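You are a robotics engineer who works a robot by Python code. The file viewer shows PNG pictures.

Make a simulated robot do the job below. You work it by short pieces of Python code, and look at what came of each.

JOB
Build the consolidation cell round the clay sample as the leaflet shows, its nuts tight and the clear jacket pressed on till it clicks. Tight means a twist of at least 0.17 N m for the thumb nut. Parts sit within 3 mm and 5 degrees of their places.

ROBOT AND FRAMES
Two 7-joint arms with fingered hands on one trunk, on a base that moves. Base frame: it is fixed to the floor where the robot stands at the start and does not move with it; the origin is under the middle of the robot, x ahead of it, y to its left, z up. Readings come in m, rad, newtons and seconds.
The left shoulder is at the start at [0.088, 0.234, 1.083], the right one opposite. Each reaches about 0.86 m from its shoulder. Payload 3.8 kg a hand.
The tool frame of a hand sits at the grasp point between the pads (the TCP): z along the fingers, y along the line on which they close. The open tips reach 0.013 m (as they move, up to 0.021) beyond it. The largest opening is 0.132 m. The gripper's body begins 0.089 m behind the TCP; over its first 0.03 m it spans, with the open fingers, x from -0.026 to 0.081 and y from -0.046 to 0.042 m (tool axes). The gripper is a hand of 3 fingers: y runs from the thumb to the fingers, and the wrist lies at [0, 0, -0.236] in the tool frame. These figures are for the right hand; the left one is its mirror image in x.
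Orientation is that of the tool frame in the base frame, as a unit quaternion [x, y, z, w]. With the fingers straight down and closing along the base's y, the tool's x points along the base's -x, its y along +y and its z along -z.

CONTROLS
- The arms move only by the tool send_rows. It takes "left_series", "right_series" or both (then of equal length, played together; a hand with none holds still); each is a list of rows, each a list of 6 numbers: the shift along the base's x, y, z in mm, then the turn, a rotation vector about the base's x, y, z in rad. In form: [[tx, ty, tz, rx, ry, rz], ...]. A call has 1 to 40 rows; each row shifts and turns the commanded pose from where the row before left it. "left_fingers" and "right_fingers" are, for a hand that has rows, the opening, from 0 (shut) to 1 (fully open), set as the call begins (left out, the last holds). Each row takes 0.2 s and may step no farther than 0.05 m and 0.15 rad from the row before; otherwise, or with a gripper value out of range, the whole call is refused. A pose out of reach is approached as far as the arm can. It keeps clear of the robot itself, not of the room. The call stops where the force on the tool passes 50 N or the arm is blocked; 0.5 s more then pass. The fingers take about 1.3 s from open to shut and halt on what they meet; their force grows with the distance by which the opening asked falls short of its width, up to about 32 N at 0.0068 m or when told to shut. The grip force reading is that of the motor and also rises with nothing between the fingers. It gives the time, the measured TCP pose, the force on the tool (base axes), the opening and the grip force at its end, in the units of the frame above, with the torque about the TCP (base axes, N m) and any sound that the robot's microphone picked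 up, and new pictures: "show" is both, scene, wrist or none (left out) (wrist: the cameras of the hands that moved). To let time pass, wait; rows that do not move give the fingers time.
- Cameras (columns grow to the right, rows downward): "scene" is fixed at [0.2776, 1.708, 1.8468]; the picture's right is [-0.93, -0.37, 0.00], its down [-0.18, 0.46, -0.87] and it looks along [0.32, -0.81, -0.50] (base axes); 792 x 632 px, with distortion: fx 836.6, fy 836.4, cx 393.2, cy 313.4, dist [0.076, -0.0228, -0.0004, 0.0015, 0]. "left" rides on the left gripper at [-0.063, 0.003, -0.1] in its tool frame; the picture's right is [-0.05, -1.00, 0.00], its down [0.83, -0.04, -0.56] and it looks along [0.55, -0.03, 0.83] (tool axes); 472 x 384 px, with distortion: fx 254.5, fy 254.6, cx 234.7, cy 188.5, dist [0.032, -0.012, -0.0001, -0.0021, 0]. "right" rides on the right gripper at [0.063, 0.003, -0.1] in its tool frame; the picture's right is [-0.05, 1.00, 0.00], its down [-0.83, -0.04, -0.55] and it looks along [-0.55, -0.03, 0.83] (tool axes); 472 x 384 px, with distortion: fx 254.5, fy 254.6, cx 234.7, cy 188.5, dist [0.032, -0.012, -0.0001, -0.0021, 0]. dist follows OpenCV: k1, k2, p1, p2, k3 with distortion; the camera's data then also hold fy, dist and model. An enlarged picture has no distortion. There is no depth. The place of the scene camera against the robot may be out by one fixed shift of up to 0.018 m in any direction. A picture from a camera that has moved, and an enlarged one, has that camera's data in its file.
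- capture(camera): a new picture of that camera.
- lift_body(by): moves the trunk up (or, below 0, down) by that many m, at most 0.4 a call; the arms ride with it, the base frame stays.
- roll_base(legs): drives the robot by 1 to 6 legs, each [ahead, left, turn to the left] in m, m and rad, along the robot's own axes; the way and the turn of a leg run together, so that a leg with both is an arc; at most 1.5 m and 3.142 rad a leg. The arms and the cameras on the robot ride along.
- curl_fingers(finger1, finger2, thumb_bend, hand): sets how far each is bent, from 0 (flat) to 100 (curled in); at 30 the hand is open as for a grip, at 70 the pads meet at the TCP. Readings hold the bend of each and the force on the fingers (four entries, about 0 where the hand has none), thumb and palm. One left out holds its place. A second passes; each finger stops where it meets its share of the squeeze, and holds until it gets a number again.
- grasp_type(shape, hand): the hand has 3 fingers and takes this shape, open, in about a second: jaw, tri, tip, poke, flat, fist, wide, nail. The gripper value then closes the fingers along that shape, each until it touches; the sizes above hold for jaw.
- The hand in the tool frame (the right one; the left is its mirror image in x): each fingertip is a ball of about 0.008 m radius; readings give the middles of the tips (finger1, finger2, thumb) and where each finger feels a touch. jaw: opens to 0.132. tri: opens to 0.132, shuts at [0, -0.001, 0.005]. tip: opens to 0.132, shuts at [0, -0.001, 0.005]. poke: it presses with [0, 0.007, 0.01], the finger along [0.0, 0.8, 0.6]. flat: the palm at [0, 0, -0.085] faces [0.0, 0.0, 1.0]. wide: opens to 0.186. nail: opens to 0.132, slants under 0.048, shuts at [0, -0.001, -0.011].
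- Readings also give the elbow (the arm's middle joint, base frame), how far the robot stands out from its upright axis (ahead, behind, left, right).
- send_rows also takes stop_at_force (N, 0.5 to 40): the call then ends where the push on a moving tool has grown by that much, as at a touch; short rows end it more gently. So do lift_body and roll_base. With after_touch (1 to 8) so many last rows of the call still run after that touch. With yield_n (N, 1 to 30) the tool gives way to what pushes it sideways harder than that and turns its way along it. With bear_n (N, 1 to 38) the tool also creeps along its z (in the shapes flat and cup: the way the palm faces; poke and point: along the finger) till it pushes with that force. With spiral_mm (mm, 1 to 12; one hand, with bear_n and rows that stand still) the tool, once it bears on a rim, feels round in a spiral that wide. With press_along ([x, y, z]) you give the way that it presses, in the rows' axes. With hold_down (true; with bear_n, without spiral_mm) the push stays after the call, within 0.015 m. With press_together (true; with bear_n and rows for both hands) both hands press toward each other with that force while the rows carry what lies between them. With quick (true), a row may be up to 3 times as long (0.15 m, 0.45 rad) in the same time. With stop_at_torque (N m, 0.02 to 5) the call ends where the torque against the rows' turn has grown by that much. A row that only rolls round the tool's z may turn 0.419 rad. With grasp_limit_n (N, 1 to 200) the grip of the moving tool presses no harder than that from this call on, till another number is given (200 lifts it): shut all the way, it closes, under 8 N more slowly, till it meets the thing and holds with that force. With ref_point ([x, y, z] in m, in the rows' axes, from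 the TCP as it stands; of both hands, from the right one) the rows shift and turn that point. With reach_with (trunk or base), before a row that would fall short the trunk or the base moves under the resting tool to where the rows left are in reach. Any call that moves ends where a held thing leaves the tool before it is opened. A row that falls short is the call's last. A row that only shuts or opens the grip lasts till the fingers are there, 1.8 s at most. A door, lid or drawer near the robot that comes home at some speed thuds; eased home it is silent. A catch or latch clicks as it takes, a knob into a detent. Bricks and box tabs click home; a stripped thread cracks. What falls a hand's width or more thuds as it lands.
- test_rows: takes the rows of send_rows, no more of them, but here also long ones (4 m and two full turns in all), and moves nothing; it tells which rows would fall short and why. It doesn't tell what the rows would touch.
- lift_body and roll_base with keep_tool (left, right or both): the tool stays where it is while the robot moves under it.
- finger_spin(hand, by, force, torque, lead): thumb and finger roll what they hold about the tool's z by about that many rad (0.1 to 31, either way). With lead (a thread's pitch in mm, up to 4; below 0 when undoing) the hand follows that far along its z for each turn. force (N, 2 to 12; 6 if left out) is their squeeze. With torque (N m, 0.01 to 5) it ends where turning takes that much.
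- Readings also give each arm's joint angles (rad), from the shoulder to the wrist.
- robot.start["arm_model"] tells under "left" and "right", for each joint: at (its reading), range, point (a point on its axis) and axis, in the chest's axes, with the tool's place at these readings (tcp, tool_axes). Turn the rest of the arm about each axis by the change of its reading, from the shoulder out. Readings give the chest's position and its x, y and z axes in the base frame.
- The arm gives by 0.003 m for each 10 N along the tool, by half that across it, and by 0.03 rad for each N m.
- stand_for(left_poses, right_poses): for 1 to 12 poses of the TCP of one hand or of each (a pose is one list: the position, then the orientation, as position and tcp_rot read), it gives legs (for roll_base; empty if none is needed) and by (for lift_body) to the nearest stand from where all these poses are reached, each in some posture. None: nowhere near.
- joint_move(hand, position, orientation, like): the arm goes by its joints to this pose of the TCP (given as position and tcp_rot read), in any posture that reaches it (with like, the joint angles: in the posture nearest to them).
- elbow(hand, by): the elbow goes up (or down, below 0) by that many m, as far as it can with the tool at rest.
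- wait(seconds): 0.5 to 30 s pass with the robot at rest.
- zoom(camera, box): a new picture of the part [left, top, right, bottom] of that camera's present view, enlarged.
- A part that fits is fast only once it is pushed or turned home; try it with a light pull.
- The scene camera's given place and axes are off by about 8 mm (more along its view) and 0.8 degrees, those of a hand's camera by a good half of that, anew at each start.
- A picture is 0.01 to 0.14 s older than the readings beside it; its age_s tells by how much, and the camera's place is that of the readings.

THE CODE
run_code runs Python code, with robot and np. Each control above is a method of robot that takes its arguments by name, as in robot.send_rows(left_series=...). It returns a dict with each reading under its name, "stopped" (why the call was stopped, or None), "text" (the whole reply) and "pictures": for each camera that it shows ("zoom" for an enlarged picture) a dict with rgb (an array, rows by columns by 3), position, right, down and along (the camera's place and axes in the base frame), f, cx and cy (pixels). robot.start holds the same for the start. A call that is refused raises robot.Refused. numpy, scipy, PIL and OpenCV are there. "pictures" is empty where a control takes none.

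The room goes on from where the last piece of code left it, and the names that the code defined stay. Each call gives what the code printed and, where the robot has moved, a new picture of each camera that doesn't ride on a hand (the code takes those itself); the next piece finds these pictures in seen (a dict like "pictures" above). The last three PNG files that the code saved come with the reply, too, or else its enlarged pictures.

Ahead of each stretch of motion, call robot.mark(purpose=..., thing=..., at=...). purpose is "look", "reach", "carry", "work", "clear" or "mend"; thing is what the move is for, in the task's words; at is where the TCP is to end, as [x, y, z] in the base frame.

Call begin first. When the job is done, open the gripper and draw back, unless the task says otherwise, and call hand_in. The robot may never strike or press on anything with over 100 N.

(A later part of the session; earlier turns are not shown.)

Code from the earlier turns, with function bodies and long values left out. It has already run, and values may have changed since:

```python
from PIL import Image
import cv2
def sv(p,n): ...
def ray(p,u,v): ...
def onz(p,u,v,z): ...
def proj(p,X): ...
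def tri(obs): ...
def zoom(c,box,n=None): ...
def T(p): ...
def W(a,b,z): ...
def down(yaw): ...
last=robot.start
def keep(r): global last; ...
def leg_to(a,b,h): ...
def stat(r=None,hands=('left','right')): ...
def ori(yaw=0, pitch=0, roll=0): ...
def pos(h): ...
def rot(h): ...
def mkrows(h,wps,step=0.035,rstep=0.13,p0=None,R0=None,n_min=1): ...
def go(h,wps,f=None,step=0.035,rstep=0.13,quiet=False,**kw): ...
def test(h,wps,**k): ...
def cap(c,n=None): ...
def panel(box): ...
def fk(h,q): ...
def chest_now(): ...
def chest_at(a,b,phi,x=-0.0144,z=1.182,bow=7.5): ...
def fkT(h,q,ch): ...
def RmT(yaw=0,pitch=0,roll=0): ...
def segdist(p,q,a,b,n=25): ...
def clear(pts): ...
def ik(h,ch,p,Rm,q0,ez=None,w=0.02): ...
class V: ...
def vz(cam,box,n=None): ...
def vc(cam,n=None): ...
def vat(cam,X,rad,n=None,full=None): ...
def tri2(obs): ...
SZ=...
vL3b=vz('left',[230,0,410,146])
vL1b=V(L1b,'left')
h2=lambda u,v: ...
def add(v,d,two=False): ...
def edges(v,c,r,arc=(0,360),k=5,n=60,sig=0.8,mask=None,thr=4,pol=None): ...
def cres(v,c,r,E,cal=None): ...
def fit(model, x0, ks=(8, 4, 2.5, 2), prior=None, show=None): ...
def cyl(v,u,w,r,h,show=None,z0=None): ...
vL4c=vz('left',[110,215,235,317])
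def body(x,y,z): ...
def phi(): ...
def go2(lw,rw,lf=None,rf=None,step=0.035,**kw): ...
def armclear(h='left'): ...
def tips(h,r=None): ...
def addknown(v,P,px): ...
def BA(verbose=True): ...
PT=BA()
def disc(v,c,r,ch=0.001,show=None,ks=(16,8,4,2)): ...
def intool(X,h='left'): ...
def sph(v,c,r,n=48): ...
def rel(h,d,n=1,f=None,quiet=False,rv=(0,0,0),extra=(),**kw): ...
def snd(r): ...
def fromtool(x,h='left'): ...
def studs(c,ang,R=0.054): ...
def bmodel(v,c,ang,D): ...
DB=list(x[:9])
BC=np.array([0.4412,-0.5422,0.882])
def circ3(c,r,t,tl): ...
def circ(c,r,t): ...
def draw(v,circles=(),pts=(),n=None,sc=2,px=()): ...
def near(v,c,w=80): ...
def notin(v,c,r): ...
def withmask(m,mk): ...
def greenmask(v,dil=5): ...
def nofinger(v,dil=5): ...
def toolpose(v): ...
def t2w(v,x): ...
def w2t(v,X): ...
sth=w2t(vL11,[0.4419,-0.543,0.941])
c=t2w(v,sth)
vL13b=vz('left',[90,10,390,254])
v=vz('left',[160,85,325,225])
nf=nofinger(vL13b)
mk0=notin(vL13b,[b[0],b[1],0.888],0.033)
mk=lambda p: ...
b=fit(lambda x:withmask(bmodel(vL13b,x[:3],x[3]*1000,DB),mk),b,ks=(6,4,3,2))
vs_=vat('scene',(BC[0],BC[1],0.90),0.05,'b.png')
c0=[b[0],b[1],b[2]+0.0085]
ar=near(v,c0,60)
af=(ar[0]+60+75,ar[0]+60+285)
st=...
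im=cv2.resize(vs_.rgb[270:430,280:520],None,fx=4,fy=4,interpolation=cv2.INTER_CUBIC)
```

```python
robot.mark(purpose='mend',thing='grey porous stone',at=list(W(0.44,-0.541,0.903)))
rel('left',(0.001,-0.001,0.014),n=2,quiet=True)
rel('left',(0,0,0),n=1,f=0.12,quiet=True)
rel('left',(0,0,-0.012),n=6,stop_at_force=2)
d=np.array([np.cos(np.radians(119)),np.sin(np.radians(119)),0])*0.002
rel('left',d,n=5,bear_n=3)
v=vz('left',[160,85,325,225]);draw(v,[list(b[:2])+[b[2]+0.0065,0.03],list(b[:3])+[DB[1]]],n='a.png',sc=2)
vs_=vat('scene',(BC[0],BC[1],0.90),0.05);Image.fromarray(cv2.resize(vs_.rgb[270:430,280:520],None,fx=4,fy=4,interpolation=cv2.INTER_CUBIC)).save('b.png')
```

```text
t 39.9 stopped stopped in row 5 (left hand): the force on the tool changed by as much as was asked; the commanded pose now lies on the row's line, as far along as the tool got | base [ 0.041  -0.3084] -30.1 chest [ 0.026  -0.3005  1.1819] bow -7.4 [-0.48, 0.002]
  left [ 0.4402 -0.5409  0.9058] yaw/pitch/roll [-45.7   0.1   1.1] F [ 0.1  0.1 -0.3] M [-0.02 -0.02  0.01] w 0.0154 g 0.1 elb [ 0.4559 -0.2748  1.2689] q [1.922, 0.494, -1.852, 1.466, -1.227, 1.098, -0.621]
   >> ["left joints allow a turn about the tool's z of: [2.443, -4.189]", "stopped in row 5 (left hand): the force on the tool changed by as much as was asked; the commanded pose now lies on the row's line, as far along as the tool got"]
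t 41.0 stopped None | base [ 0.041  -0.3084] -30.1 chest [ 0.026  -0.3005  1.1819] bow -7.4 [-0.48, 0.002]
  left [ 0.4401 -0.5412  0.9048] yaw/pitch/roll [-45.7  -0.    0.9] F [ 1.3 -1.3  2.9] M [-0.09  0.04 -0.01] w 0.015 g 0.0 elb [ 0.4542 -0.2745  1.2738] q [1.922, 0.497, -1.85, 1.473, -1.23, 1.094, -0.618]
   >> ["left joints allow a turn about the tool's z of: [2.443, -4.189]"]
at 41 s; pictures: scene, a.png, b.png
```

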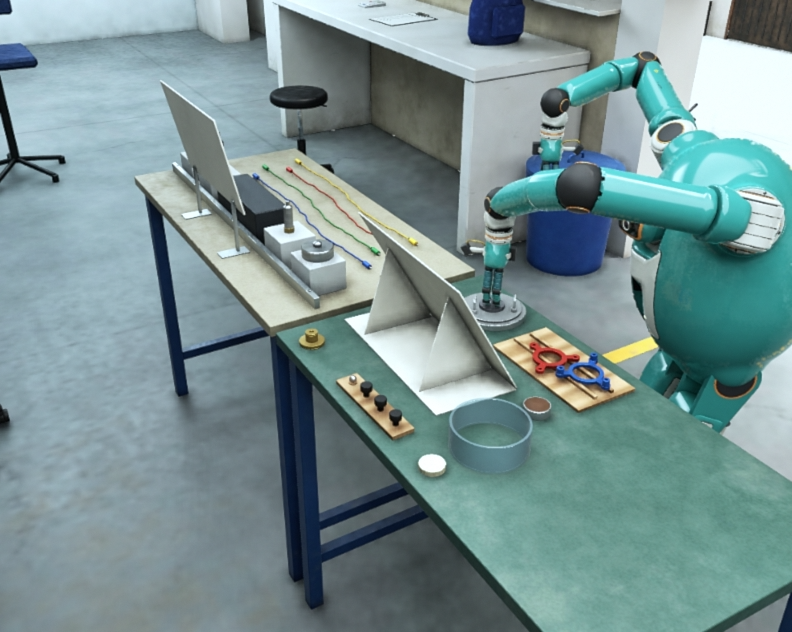

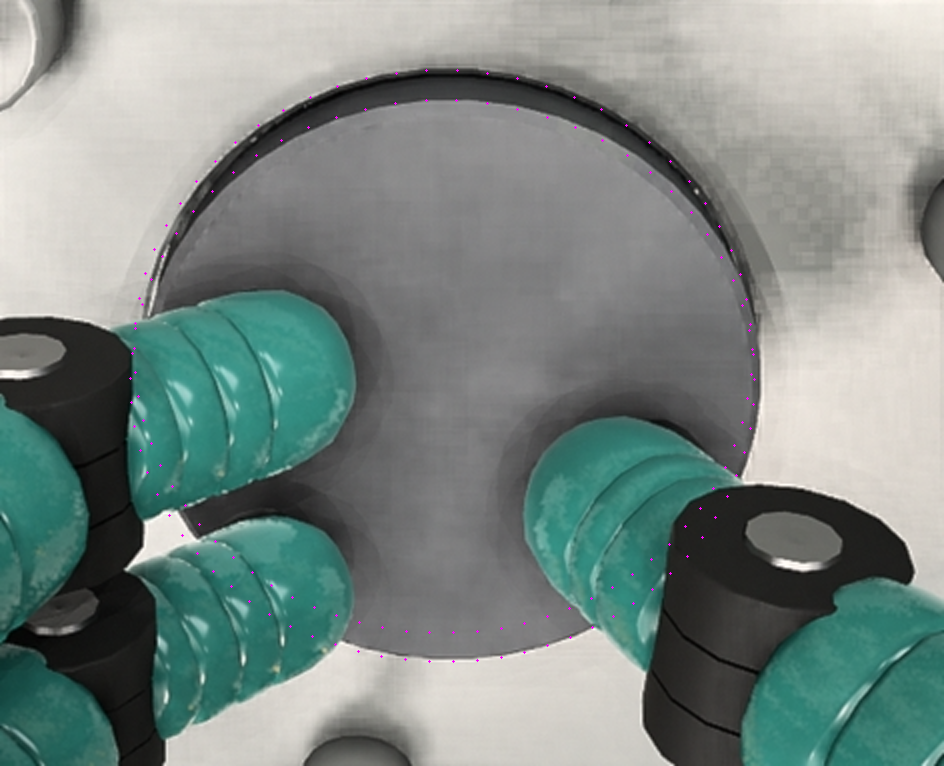

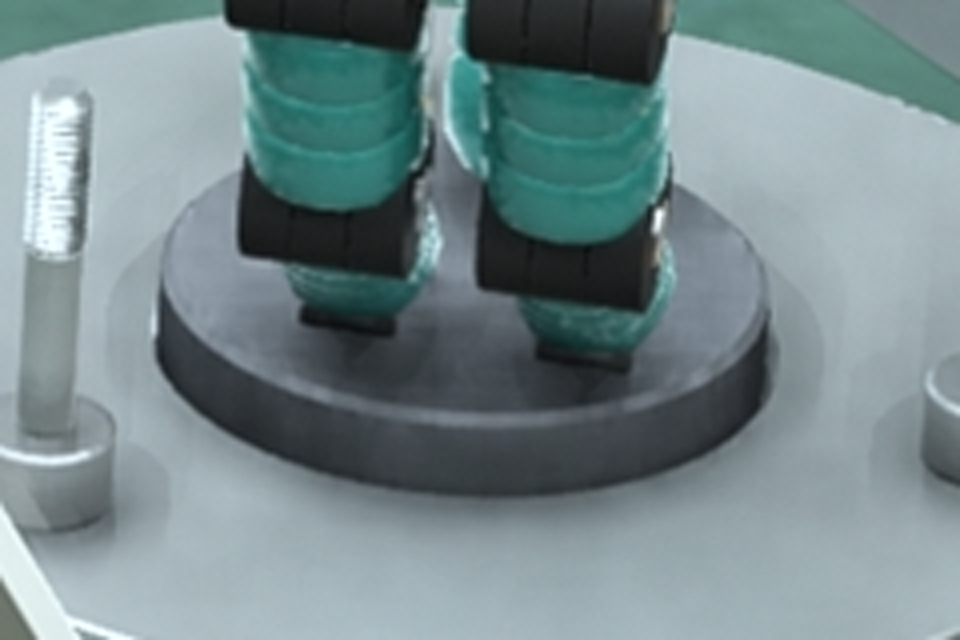

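```python
vsr=[vL1b,vL3b,vL4c,SZ['rings']]
cb=(PT['bF']+PT['bL']+PT['bN'])/3;cr=(PT['rF']+PT['rR']+PT['rN'])/3
for nm,c,z,ro,ri in [('blue',cb,0.883,0.035,0.0275),('red',cr,0.884,0.035,0.0255)]:
    for v in vsr:
        print(nm,end=' ');x=fit(lambda x:[(v,(x[0],x[1],z),x[2],{}),(v,(x[0],x[1],z),x[3],{})],[c[0],c[1],ro,ri],ks=(6,3,2))
v=SZ['rings']
cs=[[cb[0],cb[1],0.883,0.035],[cb[0],cb[1],0.875,0.035],[cb[0],cb[1],0.883,0.0275],[cr[0],cr[1],0.884,0.035],[cr[0],cr[1],0.875,0.035],[cr[0],cr[1],0.884,0.0255]]
for k in ('bF','bL','bN'): cs+=[list(PT[k])+[0.007],list(PT[k])+[0.003],list(PT[k][:2])+[0.883,0.009],list(PT[k][:2])+[0.875,0.009]]
for k in ('rF','rR','rN'): cs+=[list(PT[k])+[0.009],list(PT[k])+[0.003]]
Image.fromarray(draw(v,cs,sc=3)[500:1500,450:2050]).save('a.png')
```

```text
blue fit [ 0.4327 -0.2188  0.0357  0.028 ] med px 0.16 n [57, 60]
blue fit [ 0.4336 -0.2192  0.0357  0.028 ] med px 0.15 n [57, 60]
blue fit [ 0.4331 -0.2164  0.0359  0.0278] med px 0.17 n [53, 60]
blue fit [ 0.4324 -0.2197  0.0361  0.0276] med px 0.14 n [52, 60]
red fit [ 0.4621 -0.3006  0.0359  0.0255] med px 0.18 n [56, 60]
red fit [ 0.4629 -0.3013  0.0359  0.0256] med px 0.26 n [57, 59]
red fit [ 0.4624 -0.3002  0.0358  0.0254] med px 0.18 n [51, 59]
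red fit [ 0.4626 -0.3009  0.036   0.0252] med px 0.13 n [50, 57]
at 41 s; pictures: a.png
```

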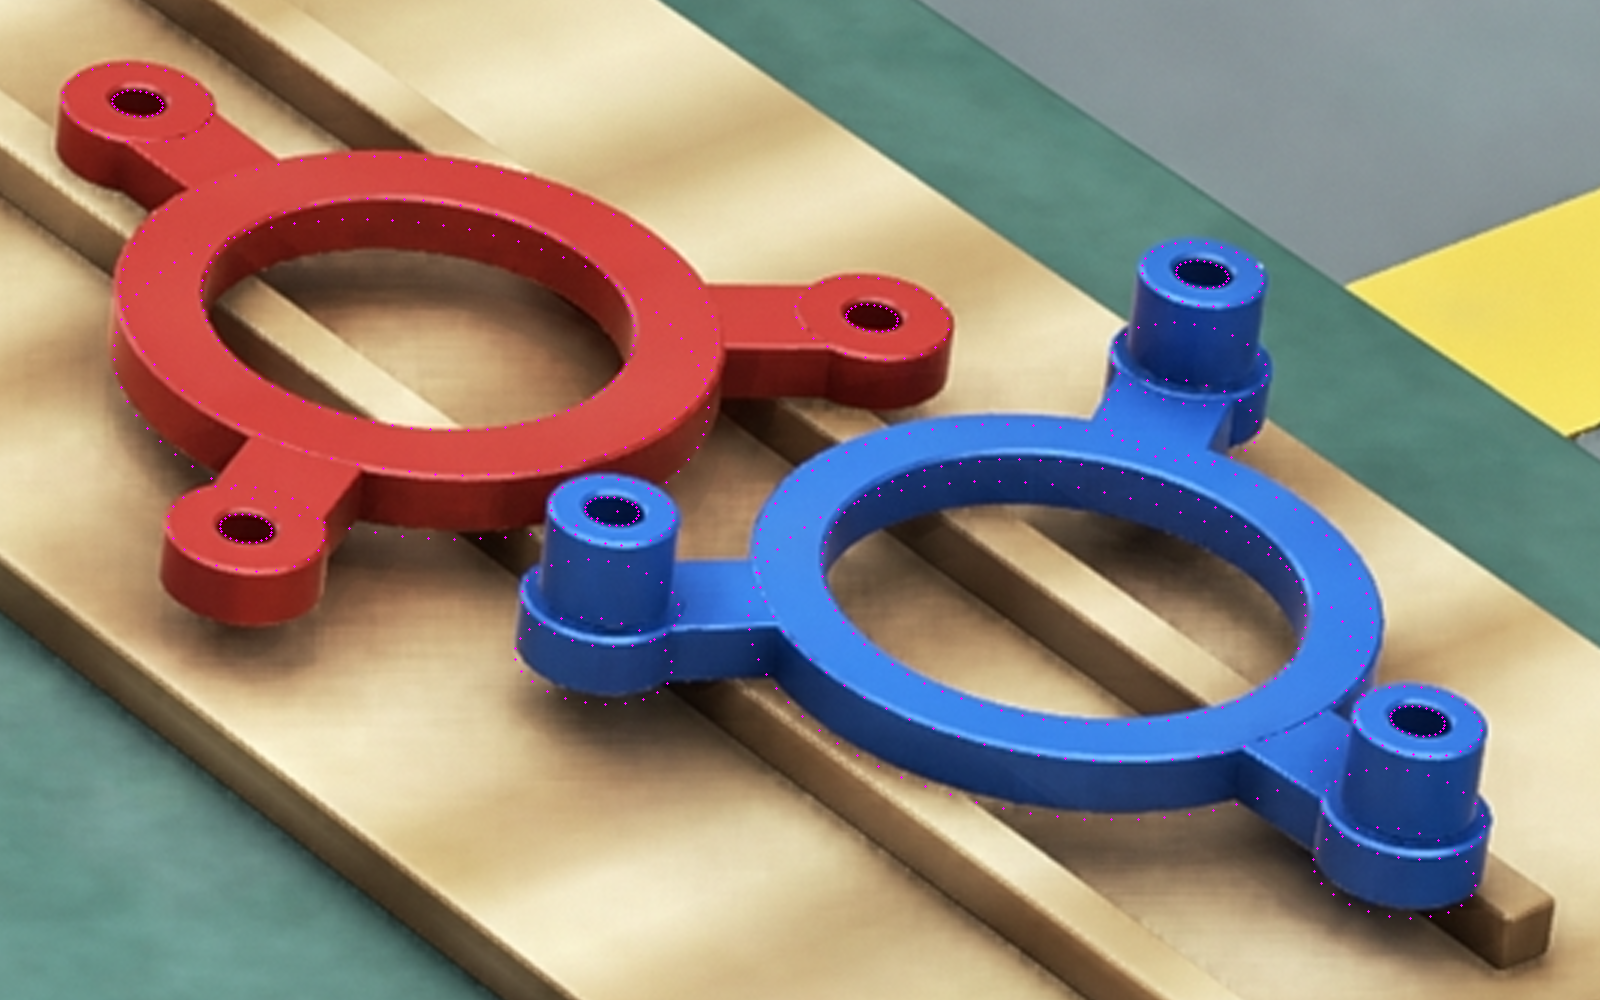

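```python
def cur(h='left'):
    v=vc(h);p,R=toolpose(v);return (2*p+pos(h))/3
def unit(a): return np.array([np.cos(np.radians(a)),np.sin(np.radians(a)),0])
cbl=np.array([0.4332,-0.2189,0.884]);abl=-26.1
tp=cbl+0.0134*unit(abl)
lw=[((0.44,-0.535,0.965),None),((tp[0],-0.30,0.975),ori(45,0,1)),((tp[0],tp[1],0.935),ori(abl+90,0,1))]
test('left',lw)
robot.mark(purpose='reach',thing='blue guide ring',at=list(W(tp[0],tp[1],0.8855)))
go('left',lw,f=0.85,rstep=0.14)
vB1=vc('left','l.png');vB1b=vat('left',cbl,0.075,full=vB1)
def rmodel(v,c,ang,kind,tl=(0,0),mask=None):
    ri=0.0278 if kind=='b' else 0.0254
    kw=dict(mask=mask) if mask else {}
    m=[(v,list(c)+list(tl),0.0358,dict(n=80,**kw)),(v,list(c)+list(tl),ri,dict(n=80,**kw))]
    for s in studs(c,ang):
        z=c[2]+(s[0]-c[0])*tl[0]+(s[1]-c[1])*tl[1]
        if kind=='b': m+=[(v,[s[0],s[1],z+0.012]+list(tl),0.0031,dict(n=24,**kw)),(v,[s[0],s[1],z+0.012]+list(tl),0.0068,dict(n=24,**kw))]
        else: m+=[(v,[s[0],s[1],z]+list(tl),0.0031,dict(n=24,**kw)),(v,[s[0],s[1],z]+list(tl),0.0088,dict(n=24,**kw))]
    return m
nf=nofinger(vB1b)
xb=fit(lambda x:rmodel(vB1b,x[:3],x[3]*1000,'b',mask=nf),list(cbl)+[abl/1000],ks=(8,4,2,2),show='a.png')
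print(w2t(vB1,xb[:3]),last['left_fingertips'])
vs_=vat('scene',(BC[0],BC[1],0.90),0.05,'b.png')
```

```text
every row is in reach
left fingertips at the last pose, as now bent (base frame): [[0.434, 0.208, 0.929], [0.444, 0.186, 0.929], [0.469, 0.211, 0.93]]
t 44.9 stopped None | base [ 0.041  -0.3084] -30.1 chest [ 0.0283 -0.3013  1.1814] bow -7.7 [-0.48, 0.002]
  left [ 0.4446 -0.2215  0.9326] yaw/pitch/roll [63.9  0.1  0.9] F [ 0.5 -0.4 -0.1] M [-0.01  0.01 -0.01] w 0.1118 g 0.0 elb [0.441  0.0323 1.3247] q [2.079, 1.496, -2.189, 2.37, -1.515, 1.021, 1.19]
numpy/_core/fromnumeric.py:3860: RuntimeWarning: Mean of empty slice.
  return _methods._mean(a, axis=axis, dtype=dtype,
numpy/_core/_methods.py:144: RuntimeWarning: invalid value encountered in scalar divide
  ret = ret.dtype.type(ret / rcount)
fit [ 0.4332 -0.2189  0.884  -0.0261] med px nan n [0, 0, 0, 0, 0, 0, 0, 0]
[0.0032 0.011  0.0473] [[-0.0118, 0.0635, 0.0065], [0.012, 0.0642, 0.0055], [0.0002, -0.0649, 0.0039]]
at 45 s; pictures: scene, l.png, a.png, b.png
```

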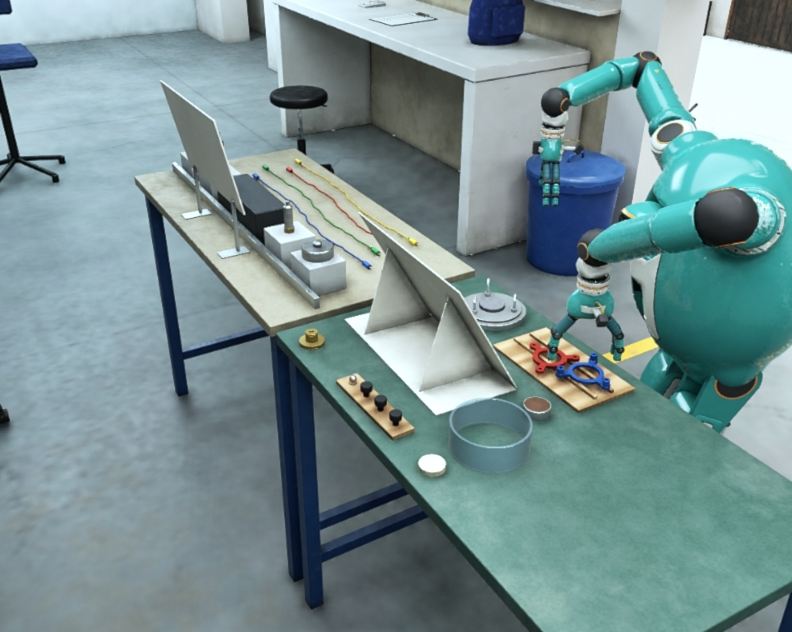

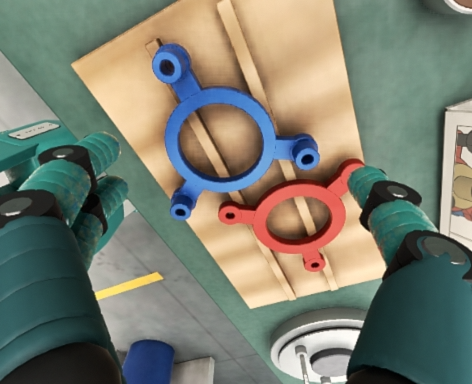

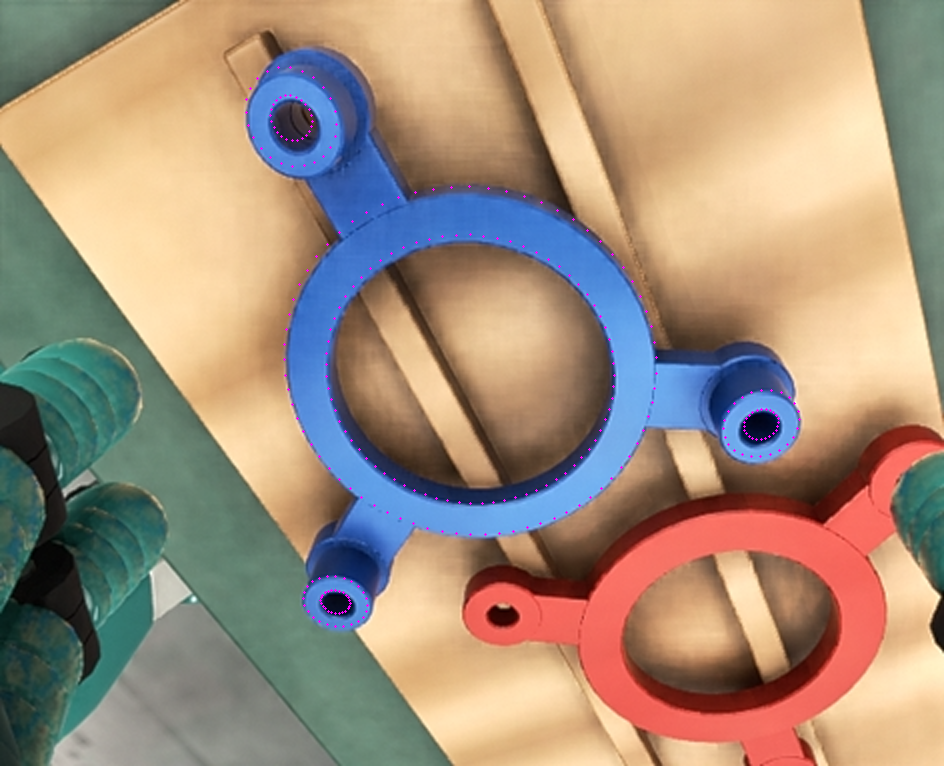

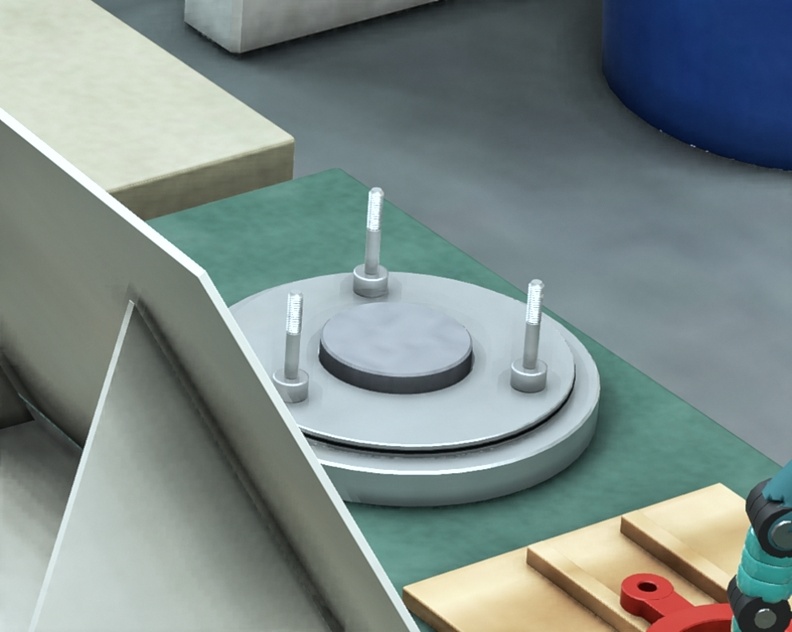

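```python
def greenmask(v,dil=5):
    im=v.rgb.astype(int);R_,G_,B_=im[...,0],im[...,1],im[...,2]
    m=((G_-R_>25)&(B_-R_>30)&(B_-G_<12)).astype(np.uint8)
    m=cv2.morphologyEx(m,cv2.MORPH_OPEN,np.ones((3,3),np.uint8))
    return cv2.dilate(m,np.ones((2*dil+1,2*dil+1),np.uint8))
RB=dict(b=[0.0358,0.0278,0.012,0.0031,0.0068],r=[0.0358,0.0254,0.0,0.0031,0.0088])
def rmodel(v,c,ang,kind,tl=(0,0),mask=None,D=None):
    ro,ri,hb,rh,rb=RB[kind] if D is None else D
    kw=dict(mask=mask) if mask else {}
    m=[(v,list(c)+list(tl),ro,dict(n=80,**kw)),(v,list(c)+list(tl),ri,dict(n=80,**kw))]
    for s in studs(c,ang):
        z=c[2]+(s[0]-c[0])*tl[0]+(s[1]-c[1])*tl[1]
        cc=[s[0]-hb*tl[0],s[1]-hb*tl[1],z+hb]+list(tl)
        m+=[(v,cc,rh,dict(n=24,**kw)),(v,cc,rb,dict(n=24,**kw))]
    return m
nf=nofinger(vB1b)
xb=fit(lambda x:rmodel(vB1b,x[:3],x[3]*1000,'b',mask=nf),list(cbl)+[abl/1000],ks=(4,2,2))
x=fit(lambda x:rmodel(vB1b,x[:3],x[3]*1000,'b',mask=nf,D=x[4:]),list(xb)+RB['b'],ks=(2,2,2),show='a.png');print(x*1000)
RB['b']=list(x[4:]);xb=x[:4]
print(w2t(vB1,xb[:3]))
```

```text
fit [ 0.4328 -0.22    0.8835 -0.0263] med px 0.32 n [67, 79, 6, 19, 0, 9, 19, 16]
fit [ 0.4328 -0.2201  0.8833 -0.026   0.0359  0.0278  0.0123  0.0037  0.0071] med px 0.27 n [67, 80, 24, 22, 23, 22, 22, 22]
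[ 432.8042 -220.1296  883.3291  -25.9879   35.8575   27.8409   12.2487    3.7248    7.1235]
[0.0045 0.0108 0.0479]
at 45 s; pictures: a.png
```

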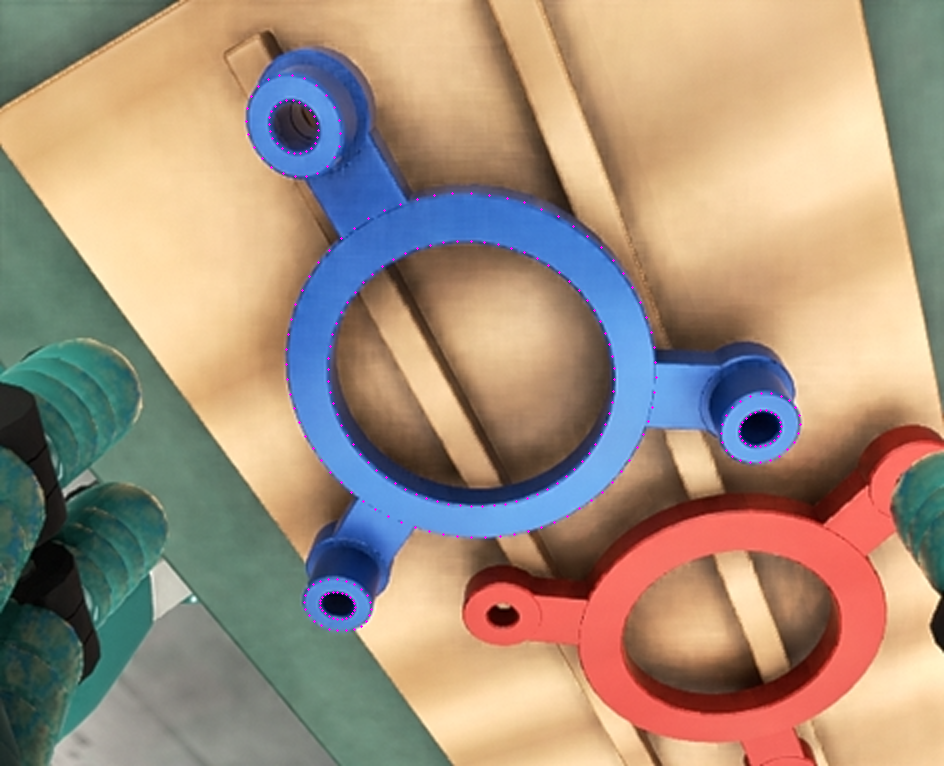

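```python
def delta(v,X,want): 
    p,R=toolpose(v);return np.array(X)-R@np.array(want)-p
d=delta(vB1,xb[:3],[0,0.0134,0.001]);print(d)
rel('left',(d[0],d[1],d[2]+0.016),n=2,quiet=True)
r=rel('left',(0,0,-0.016),n=4,stop_at_force=3)
vB2=vc('left');vB2b=vz('left',[70,20,400,288]);nf=nofinger(vB2b)
xb2=fit(lambda x:rmodel(vB2b,x[:3],x[3]*1000,'b',mask=nf),xb,ks=(8,4,2,2),show='a.png')
print(w2t(vB2,xb2[:3]),[w2t(vB2,list(s)+[xb2[2]]) for s in studs(xb2,xb2[3]*1000)])
vs_=vat('scene',xb2[:3],0.06,'b.png')
```

```text
[-0.0004 -0.0049 -0.047 ]
t 46.8 stopped None | base [ 0.041  -0.3084] -30.1 chest [ 0.0285 -0.3018  1.1814] bow -7.7 [-0.48, 0.002]
  left [ 0.4447 -0.227   0.8861] yaw/pitch/roll [63.6  0.1  1. ] F [-0.3  0.7 -0.3] M [-0.01  0.02  0.02] w 0.1118 g 0.0 elb [0.4626 0.0074 1.3068] q [1.95, 1.395, -2.197, 2.33, -1.642, 0.922, 1.278]
   >> ["left joints allow a turn about the tool's z of: [4.189, -1.745]"]
fit [ 0.4333 -0.2183  0.8834 -0.0261] med px 0.29 n [70, 77, 20, 21, 13, 17, 19, 18]
[-0.0016  0.0151  0.0026] [array([-0.0019, -0.0389,  0.0015]), array([-0.0482,  0.0424,  0.0031]), array([0.0453, 0.0418, 0.0031])]
at 47 s; pictures: scene, a.png, b.png
```

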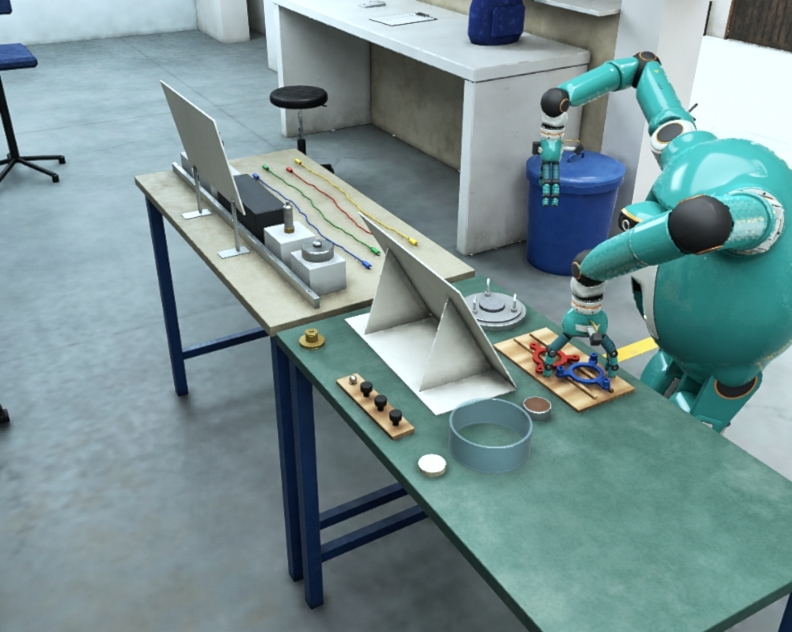

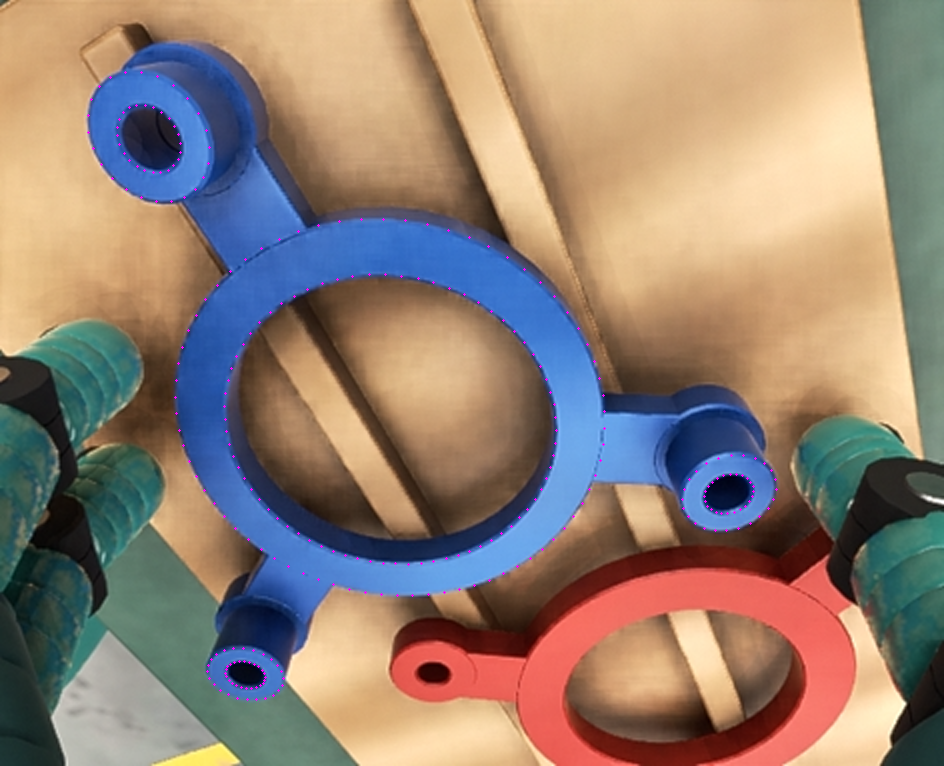

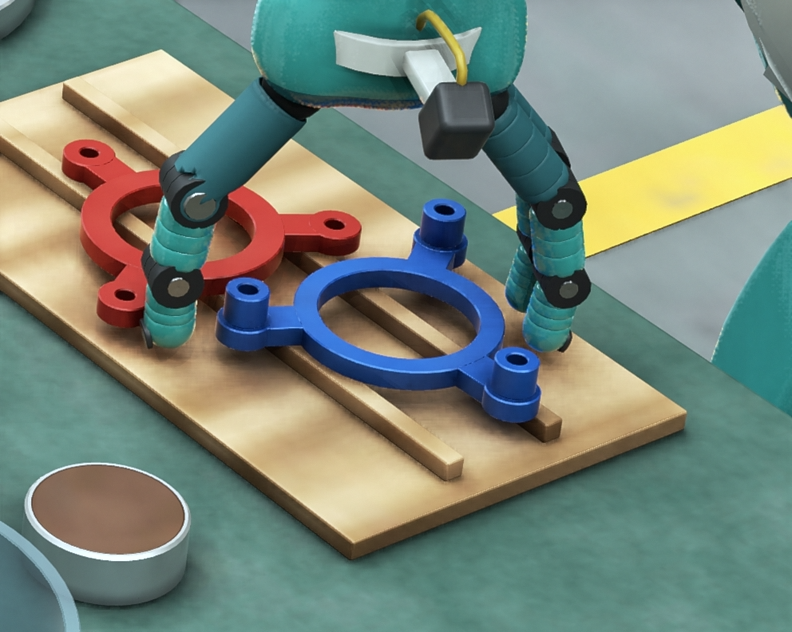

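```python
d=delta(vB2,xb2[:3],[0,0.0134,0.001]);print(d)
rel('left',d,n=1,quiet=True)
r=rel('left',(0,0,0),n=1,f=0,grasp_limit_n=12)
def touch(r=None):
    r=r or last;print(r['left_finger forces'],r['left_fingertips'],[l for l in r['text'].split('\n') if l.startswith('left_touch')])
touch()
vB3=vc('left');vB3b=vz('left',[70,20,400,288]);nf=nofinger(vB3b)
xb3=fit(lambda x:rmodel(vB3b,x[:3],x[3]*1000,'b',tl=x[4:6],mask=nf),list(xb2)+[0,0],ks=(8,4,2,2),show='a.png')
print(w2t(vB3,xb3[:3]),[w2t(vB3,list(s)+[xb3[2]]) for s in studs(xb3,xb3[3]*1000)])
vs_=vat('scene',xb2[:3],0.06,'b.png')
```

```text
[-0.0008  0.0022 -0.0015]
t 48.8 stopped None | base [ 0.041  -0.3084] -30.1 chest [ 0.027  -0.3003  1.1812] bow -7.8 [-0.48, 0.002]
  left [ 0.4439 -0.2251  0.8829] yaw/pitch/roll [63.6  0.   0.9] F [ 0.6  0.2 -0.1] M [ 0.01 -0.    0.  ] w 0.0921 g 12.0 elb [0.4601 0.0143 1.3001] q [1.93, 1.408, -2.176, 2.337, -1.655, 0.934, 1.278]
   >> ["left joints allow a turn about the tool's z of: [4.189, -1.745]"]
[1.7, 0.8, 0.0, 0.0, 2.4, 0.1] [[-0.0121, 0.0532, 0.0051], [0.012, 0.0531, 0.0051], [-0.0004, -0.0588, 0.0039]] ['left_touch: [[-0.0098, 0.0462, 0.0049], [0.0085, 0.0459, 0.0045], [-0.0014, -0.0517, 0.0028]]']
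fit [ 0.4352 -0.2197  0.884  -0.0262 -0.0016  0.006 ] med px 0.31 n [47, 78, 16, 14, 11, 15, 24, 21]
[0.0002 0.0121 0.0014] [array([-0.    , -0.0418,  0.0005]), array([-0.0464,  0.0394,  0.0019]), array([0.0471, 0.0389, 0.0019])]
at 49 s; pictures: scene, a.png, b.png
```

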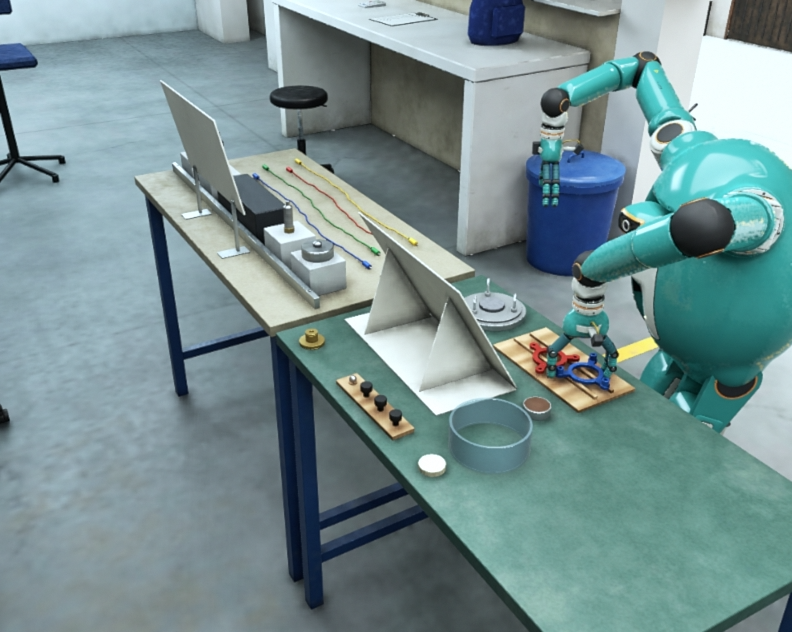

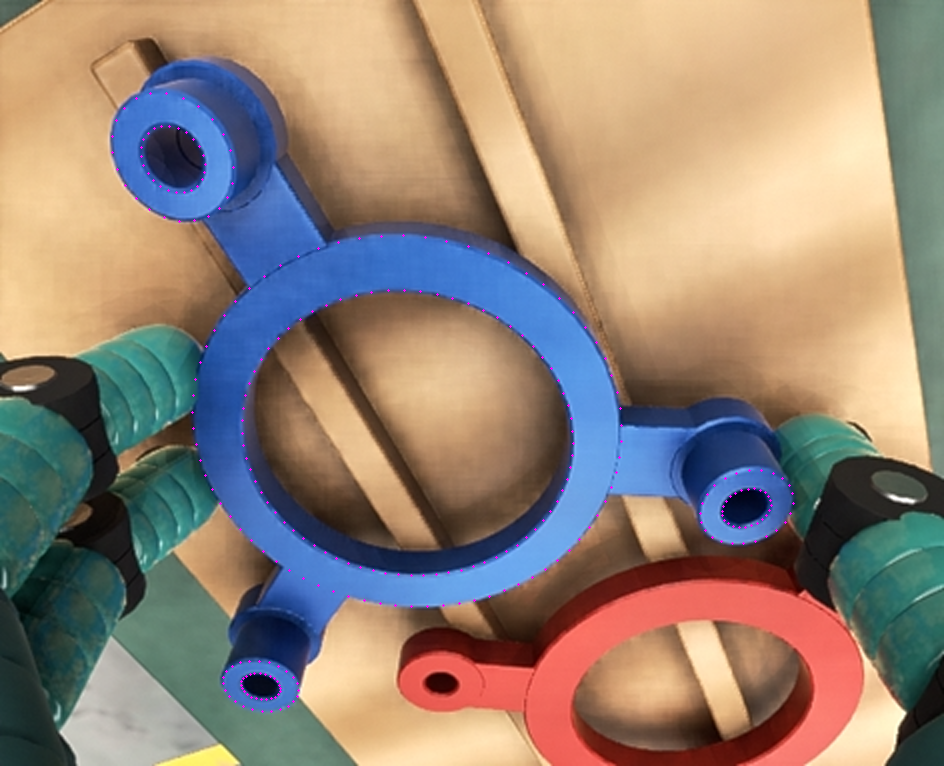

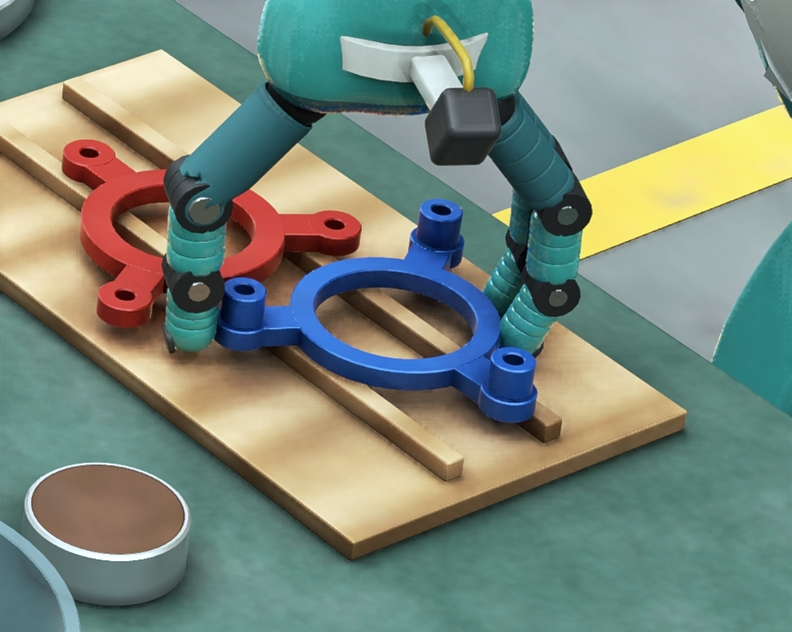

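```python
robot.mark(purpose='carry',thing='blue guide ring',at=list(W(0.444,-0.225,0.91)))
r=rel('left',(0,0,0.025),n=4);touch()
vB4=vc('left');vB4b=vz('left',[70,20,400,288]);nf=nofinger(vB4b)
c=t2w(vB4,w2t(vB3,xb3[:3]))
xb4=fit(lambda x:rmodel(vB4b,x[:3],x[3]*1000,'b',tl=x[4:6],mask=nf),list(c)+list(xb3[3:]),ks=(8,4,2,2),show='a.png')
print(w2t(vB4,xb4[:3]))
```

```text
t 49.8 stopped stopped in row 3 (left hand): the held thing left the tool; the commanded pose is now the measured one | base [ 0.041  -0.3084] -30.1 chest [ 0.0265 -0.3002  1.1813] bow -7.8 [-0.479, 0.003]
  left [ 0.4445 -0.2259  0.8948] yaw/pitch/roll [63.6  0.   1.1] F [-1.6  1.4  7.2] M [ 0.15  0.04 -0.01] w 0.0489 g 12.0 elb [0.4601 0.0192 1.3062] q [1.95, 1.428, -2.164, 2.346, -1.625, 0.96, 1.262]
   >> ["left joints allow a turn about the tool's z of: [4.189, -1.745]", 'stopped in row 3 (left hand): the held thing left the tool; the commanded pose is now the measured one']
[8.5, 1.9, 0.0, 0.1, 8.4, 0.0] [[-0.012, 0.0343, 0.0051], [0.0113, 0.028, 0.0046], [-0.0006, -0.0328, 0.0034]] ['left_touch: [[-0.0135, 0.0338, 0.0138], [0.0073, 0.0268, 0.0134], [-0.0027, -0.0343, 0.0117]]']
fit [ 0.4349 -0.22    0.8957 -0.0281 -0.0187  0.0978] med px 0.43 n [15, 12, 4, 2, 4, 2, 0, 0]
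[-0.0007  0.0107 -0.0005]
at 50 s; pictures: scene, a.png
```

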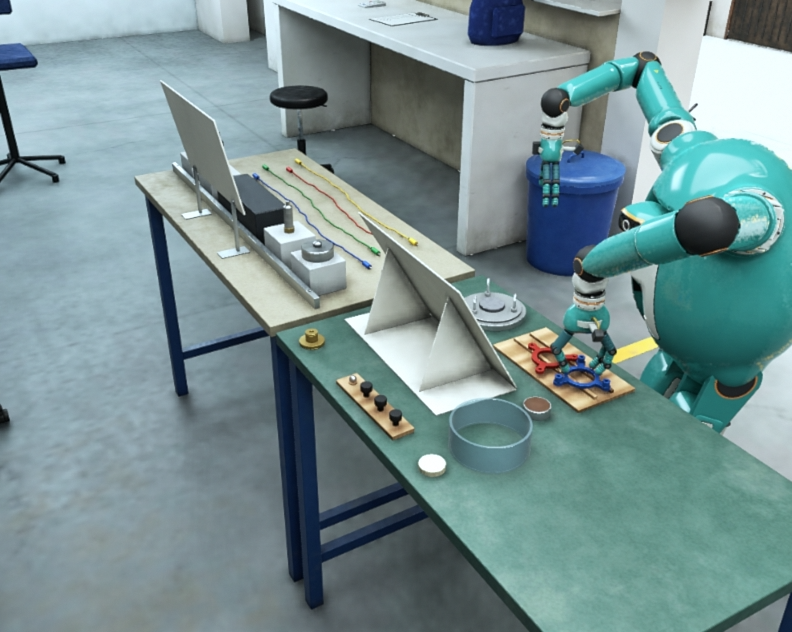

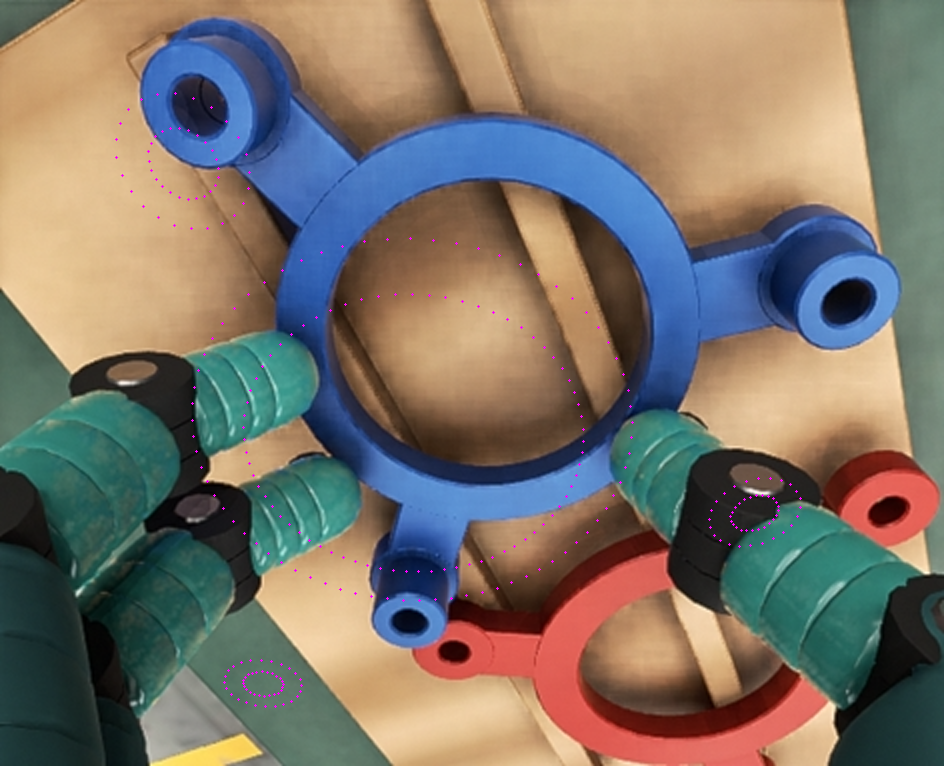

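```python
robot.mark(purpose='mend',thing='blue guide ring',at=list(W(0.45,-0.21,0.93)))
rel('left',(0.006,0.012,0.036),n=3,f=0.40)
vB5=vc('left','l.png');vB5b=vz('left',[90,20,420,288]);nf=nofinger(vB5b)
hs=[vB4b.onz(*h2(*u),0.8957) for u in [(198,105),(847,300),(409,621)]];c=np.mean(hs,0);print(hs,c)
a0=np.degrees(np.arctan2(*(hs[1]-c)[1::-1]))
xb5=fit(lambda x:rmodel(vB5b,x[:3],x[3]*1000,'b',tl=x[4:6],mask=nf),[c[0],c[1],0.8837,a0/1000,0,0],ks=(8,4,2,2),show='a.png')
vs_=vat('scene',xb5[:3],0.06,'b.png')
print('rails',[vB1b.onz(*h2(*u),0.876) for u in [(225,52),(265,32),(430,480),(465,470),(492,0),(535,0),(690,490),(715,485)]])
```

```text
t 50.8 stopped None | base [ 0.041  -0.3084] -30.1 chest [ 0.0271 -0.3002  1.1812] bow -7.8 [-0.479, 0.003]
  left [ 0.4502 -0.2122  0.9289] yaw/pitch/roll [63.6  0.2  1. ] F [-0.8  0.   0.6] M [-0.04 -0.01  0.02] w 0.0521 g 0.1 elb [0.4353 0.0455 1.3144] q [2.025, 1.538, -2.136, 2.363, -1.527, 1.051, 1.155]
   >> ["left joints allow a turn about the tool's z of: [4.014, -1.745]"]
[array([ 0.4318, -0.1623,  0.8957]), array([ 0.504 , -0.2211,  0.8957]), array([ 0.4169, -0.2544,  0.8957])] [ 0.4509 -0.2126  0.8957]
fit [ 0.4499 -0.2134  0.8829 -0.0072 -0.0399 -0.0174] med px 0.42 n [23, 22, 3, 5, 6, 9, 12, 11]
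rails [array([ 0.4187, -0.1526,  0.876 ]), array([ 0.4264, -0.1528,  0.876 ]), array([ 0.4132, -0.2398,  0.876 ]), array([ 0.4214, -0.2404,  0.876 ]), array([ 0.4625, -0.1635,  0.876 ]), array([ 0.4689, -0.1662,  0.876 ]), array([ 0.4649, -0.2641,  0.876 ]), array([ 0.4703, -0.265 ,  0.876 ])]
at 51 s; pictures: scene, l.png, a.png, b.png
```

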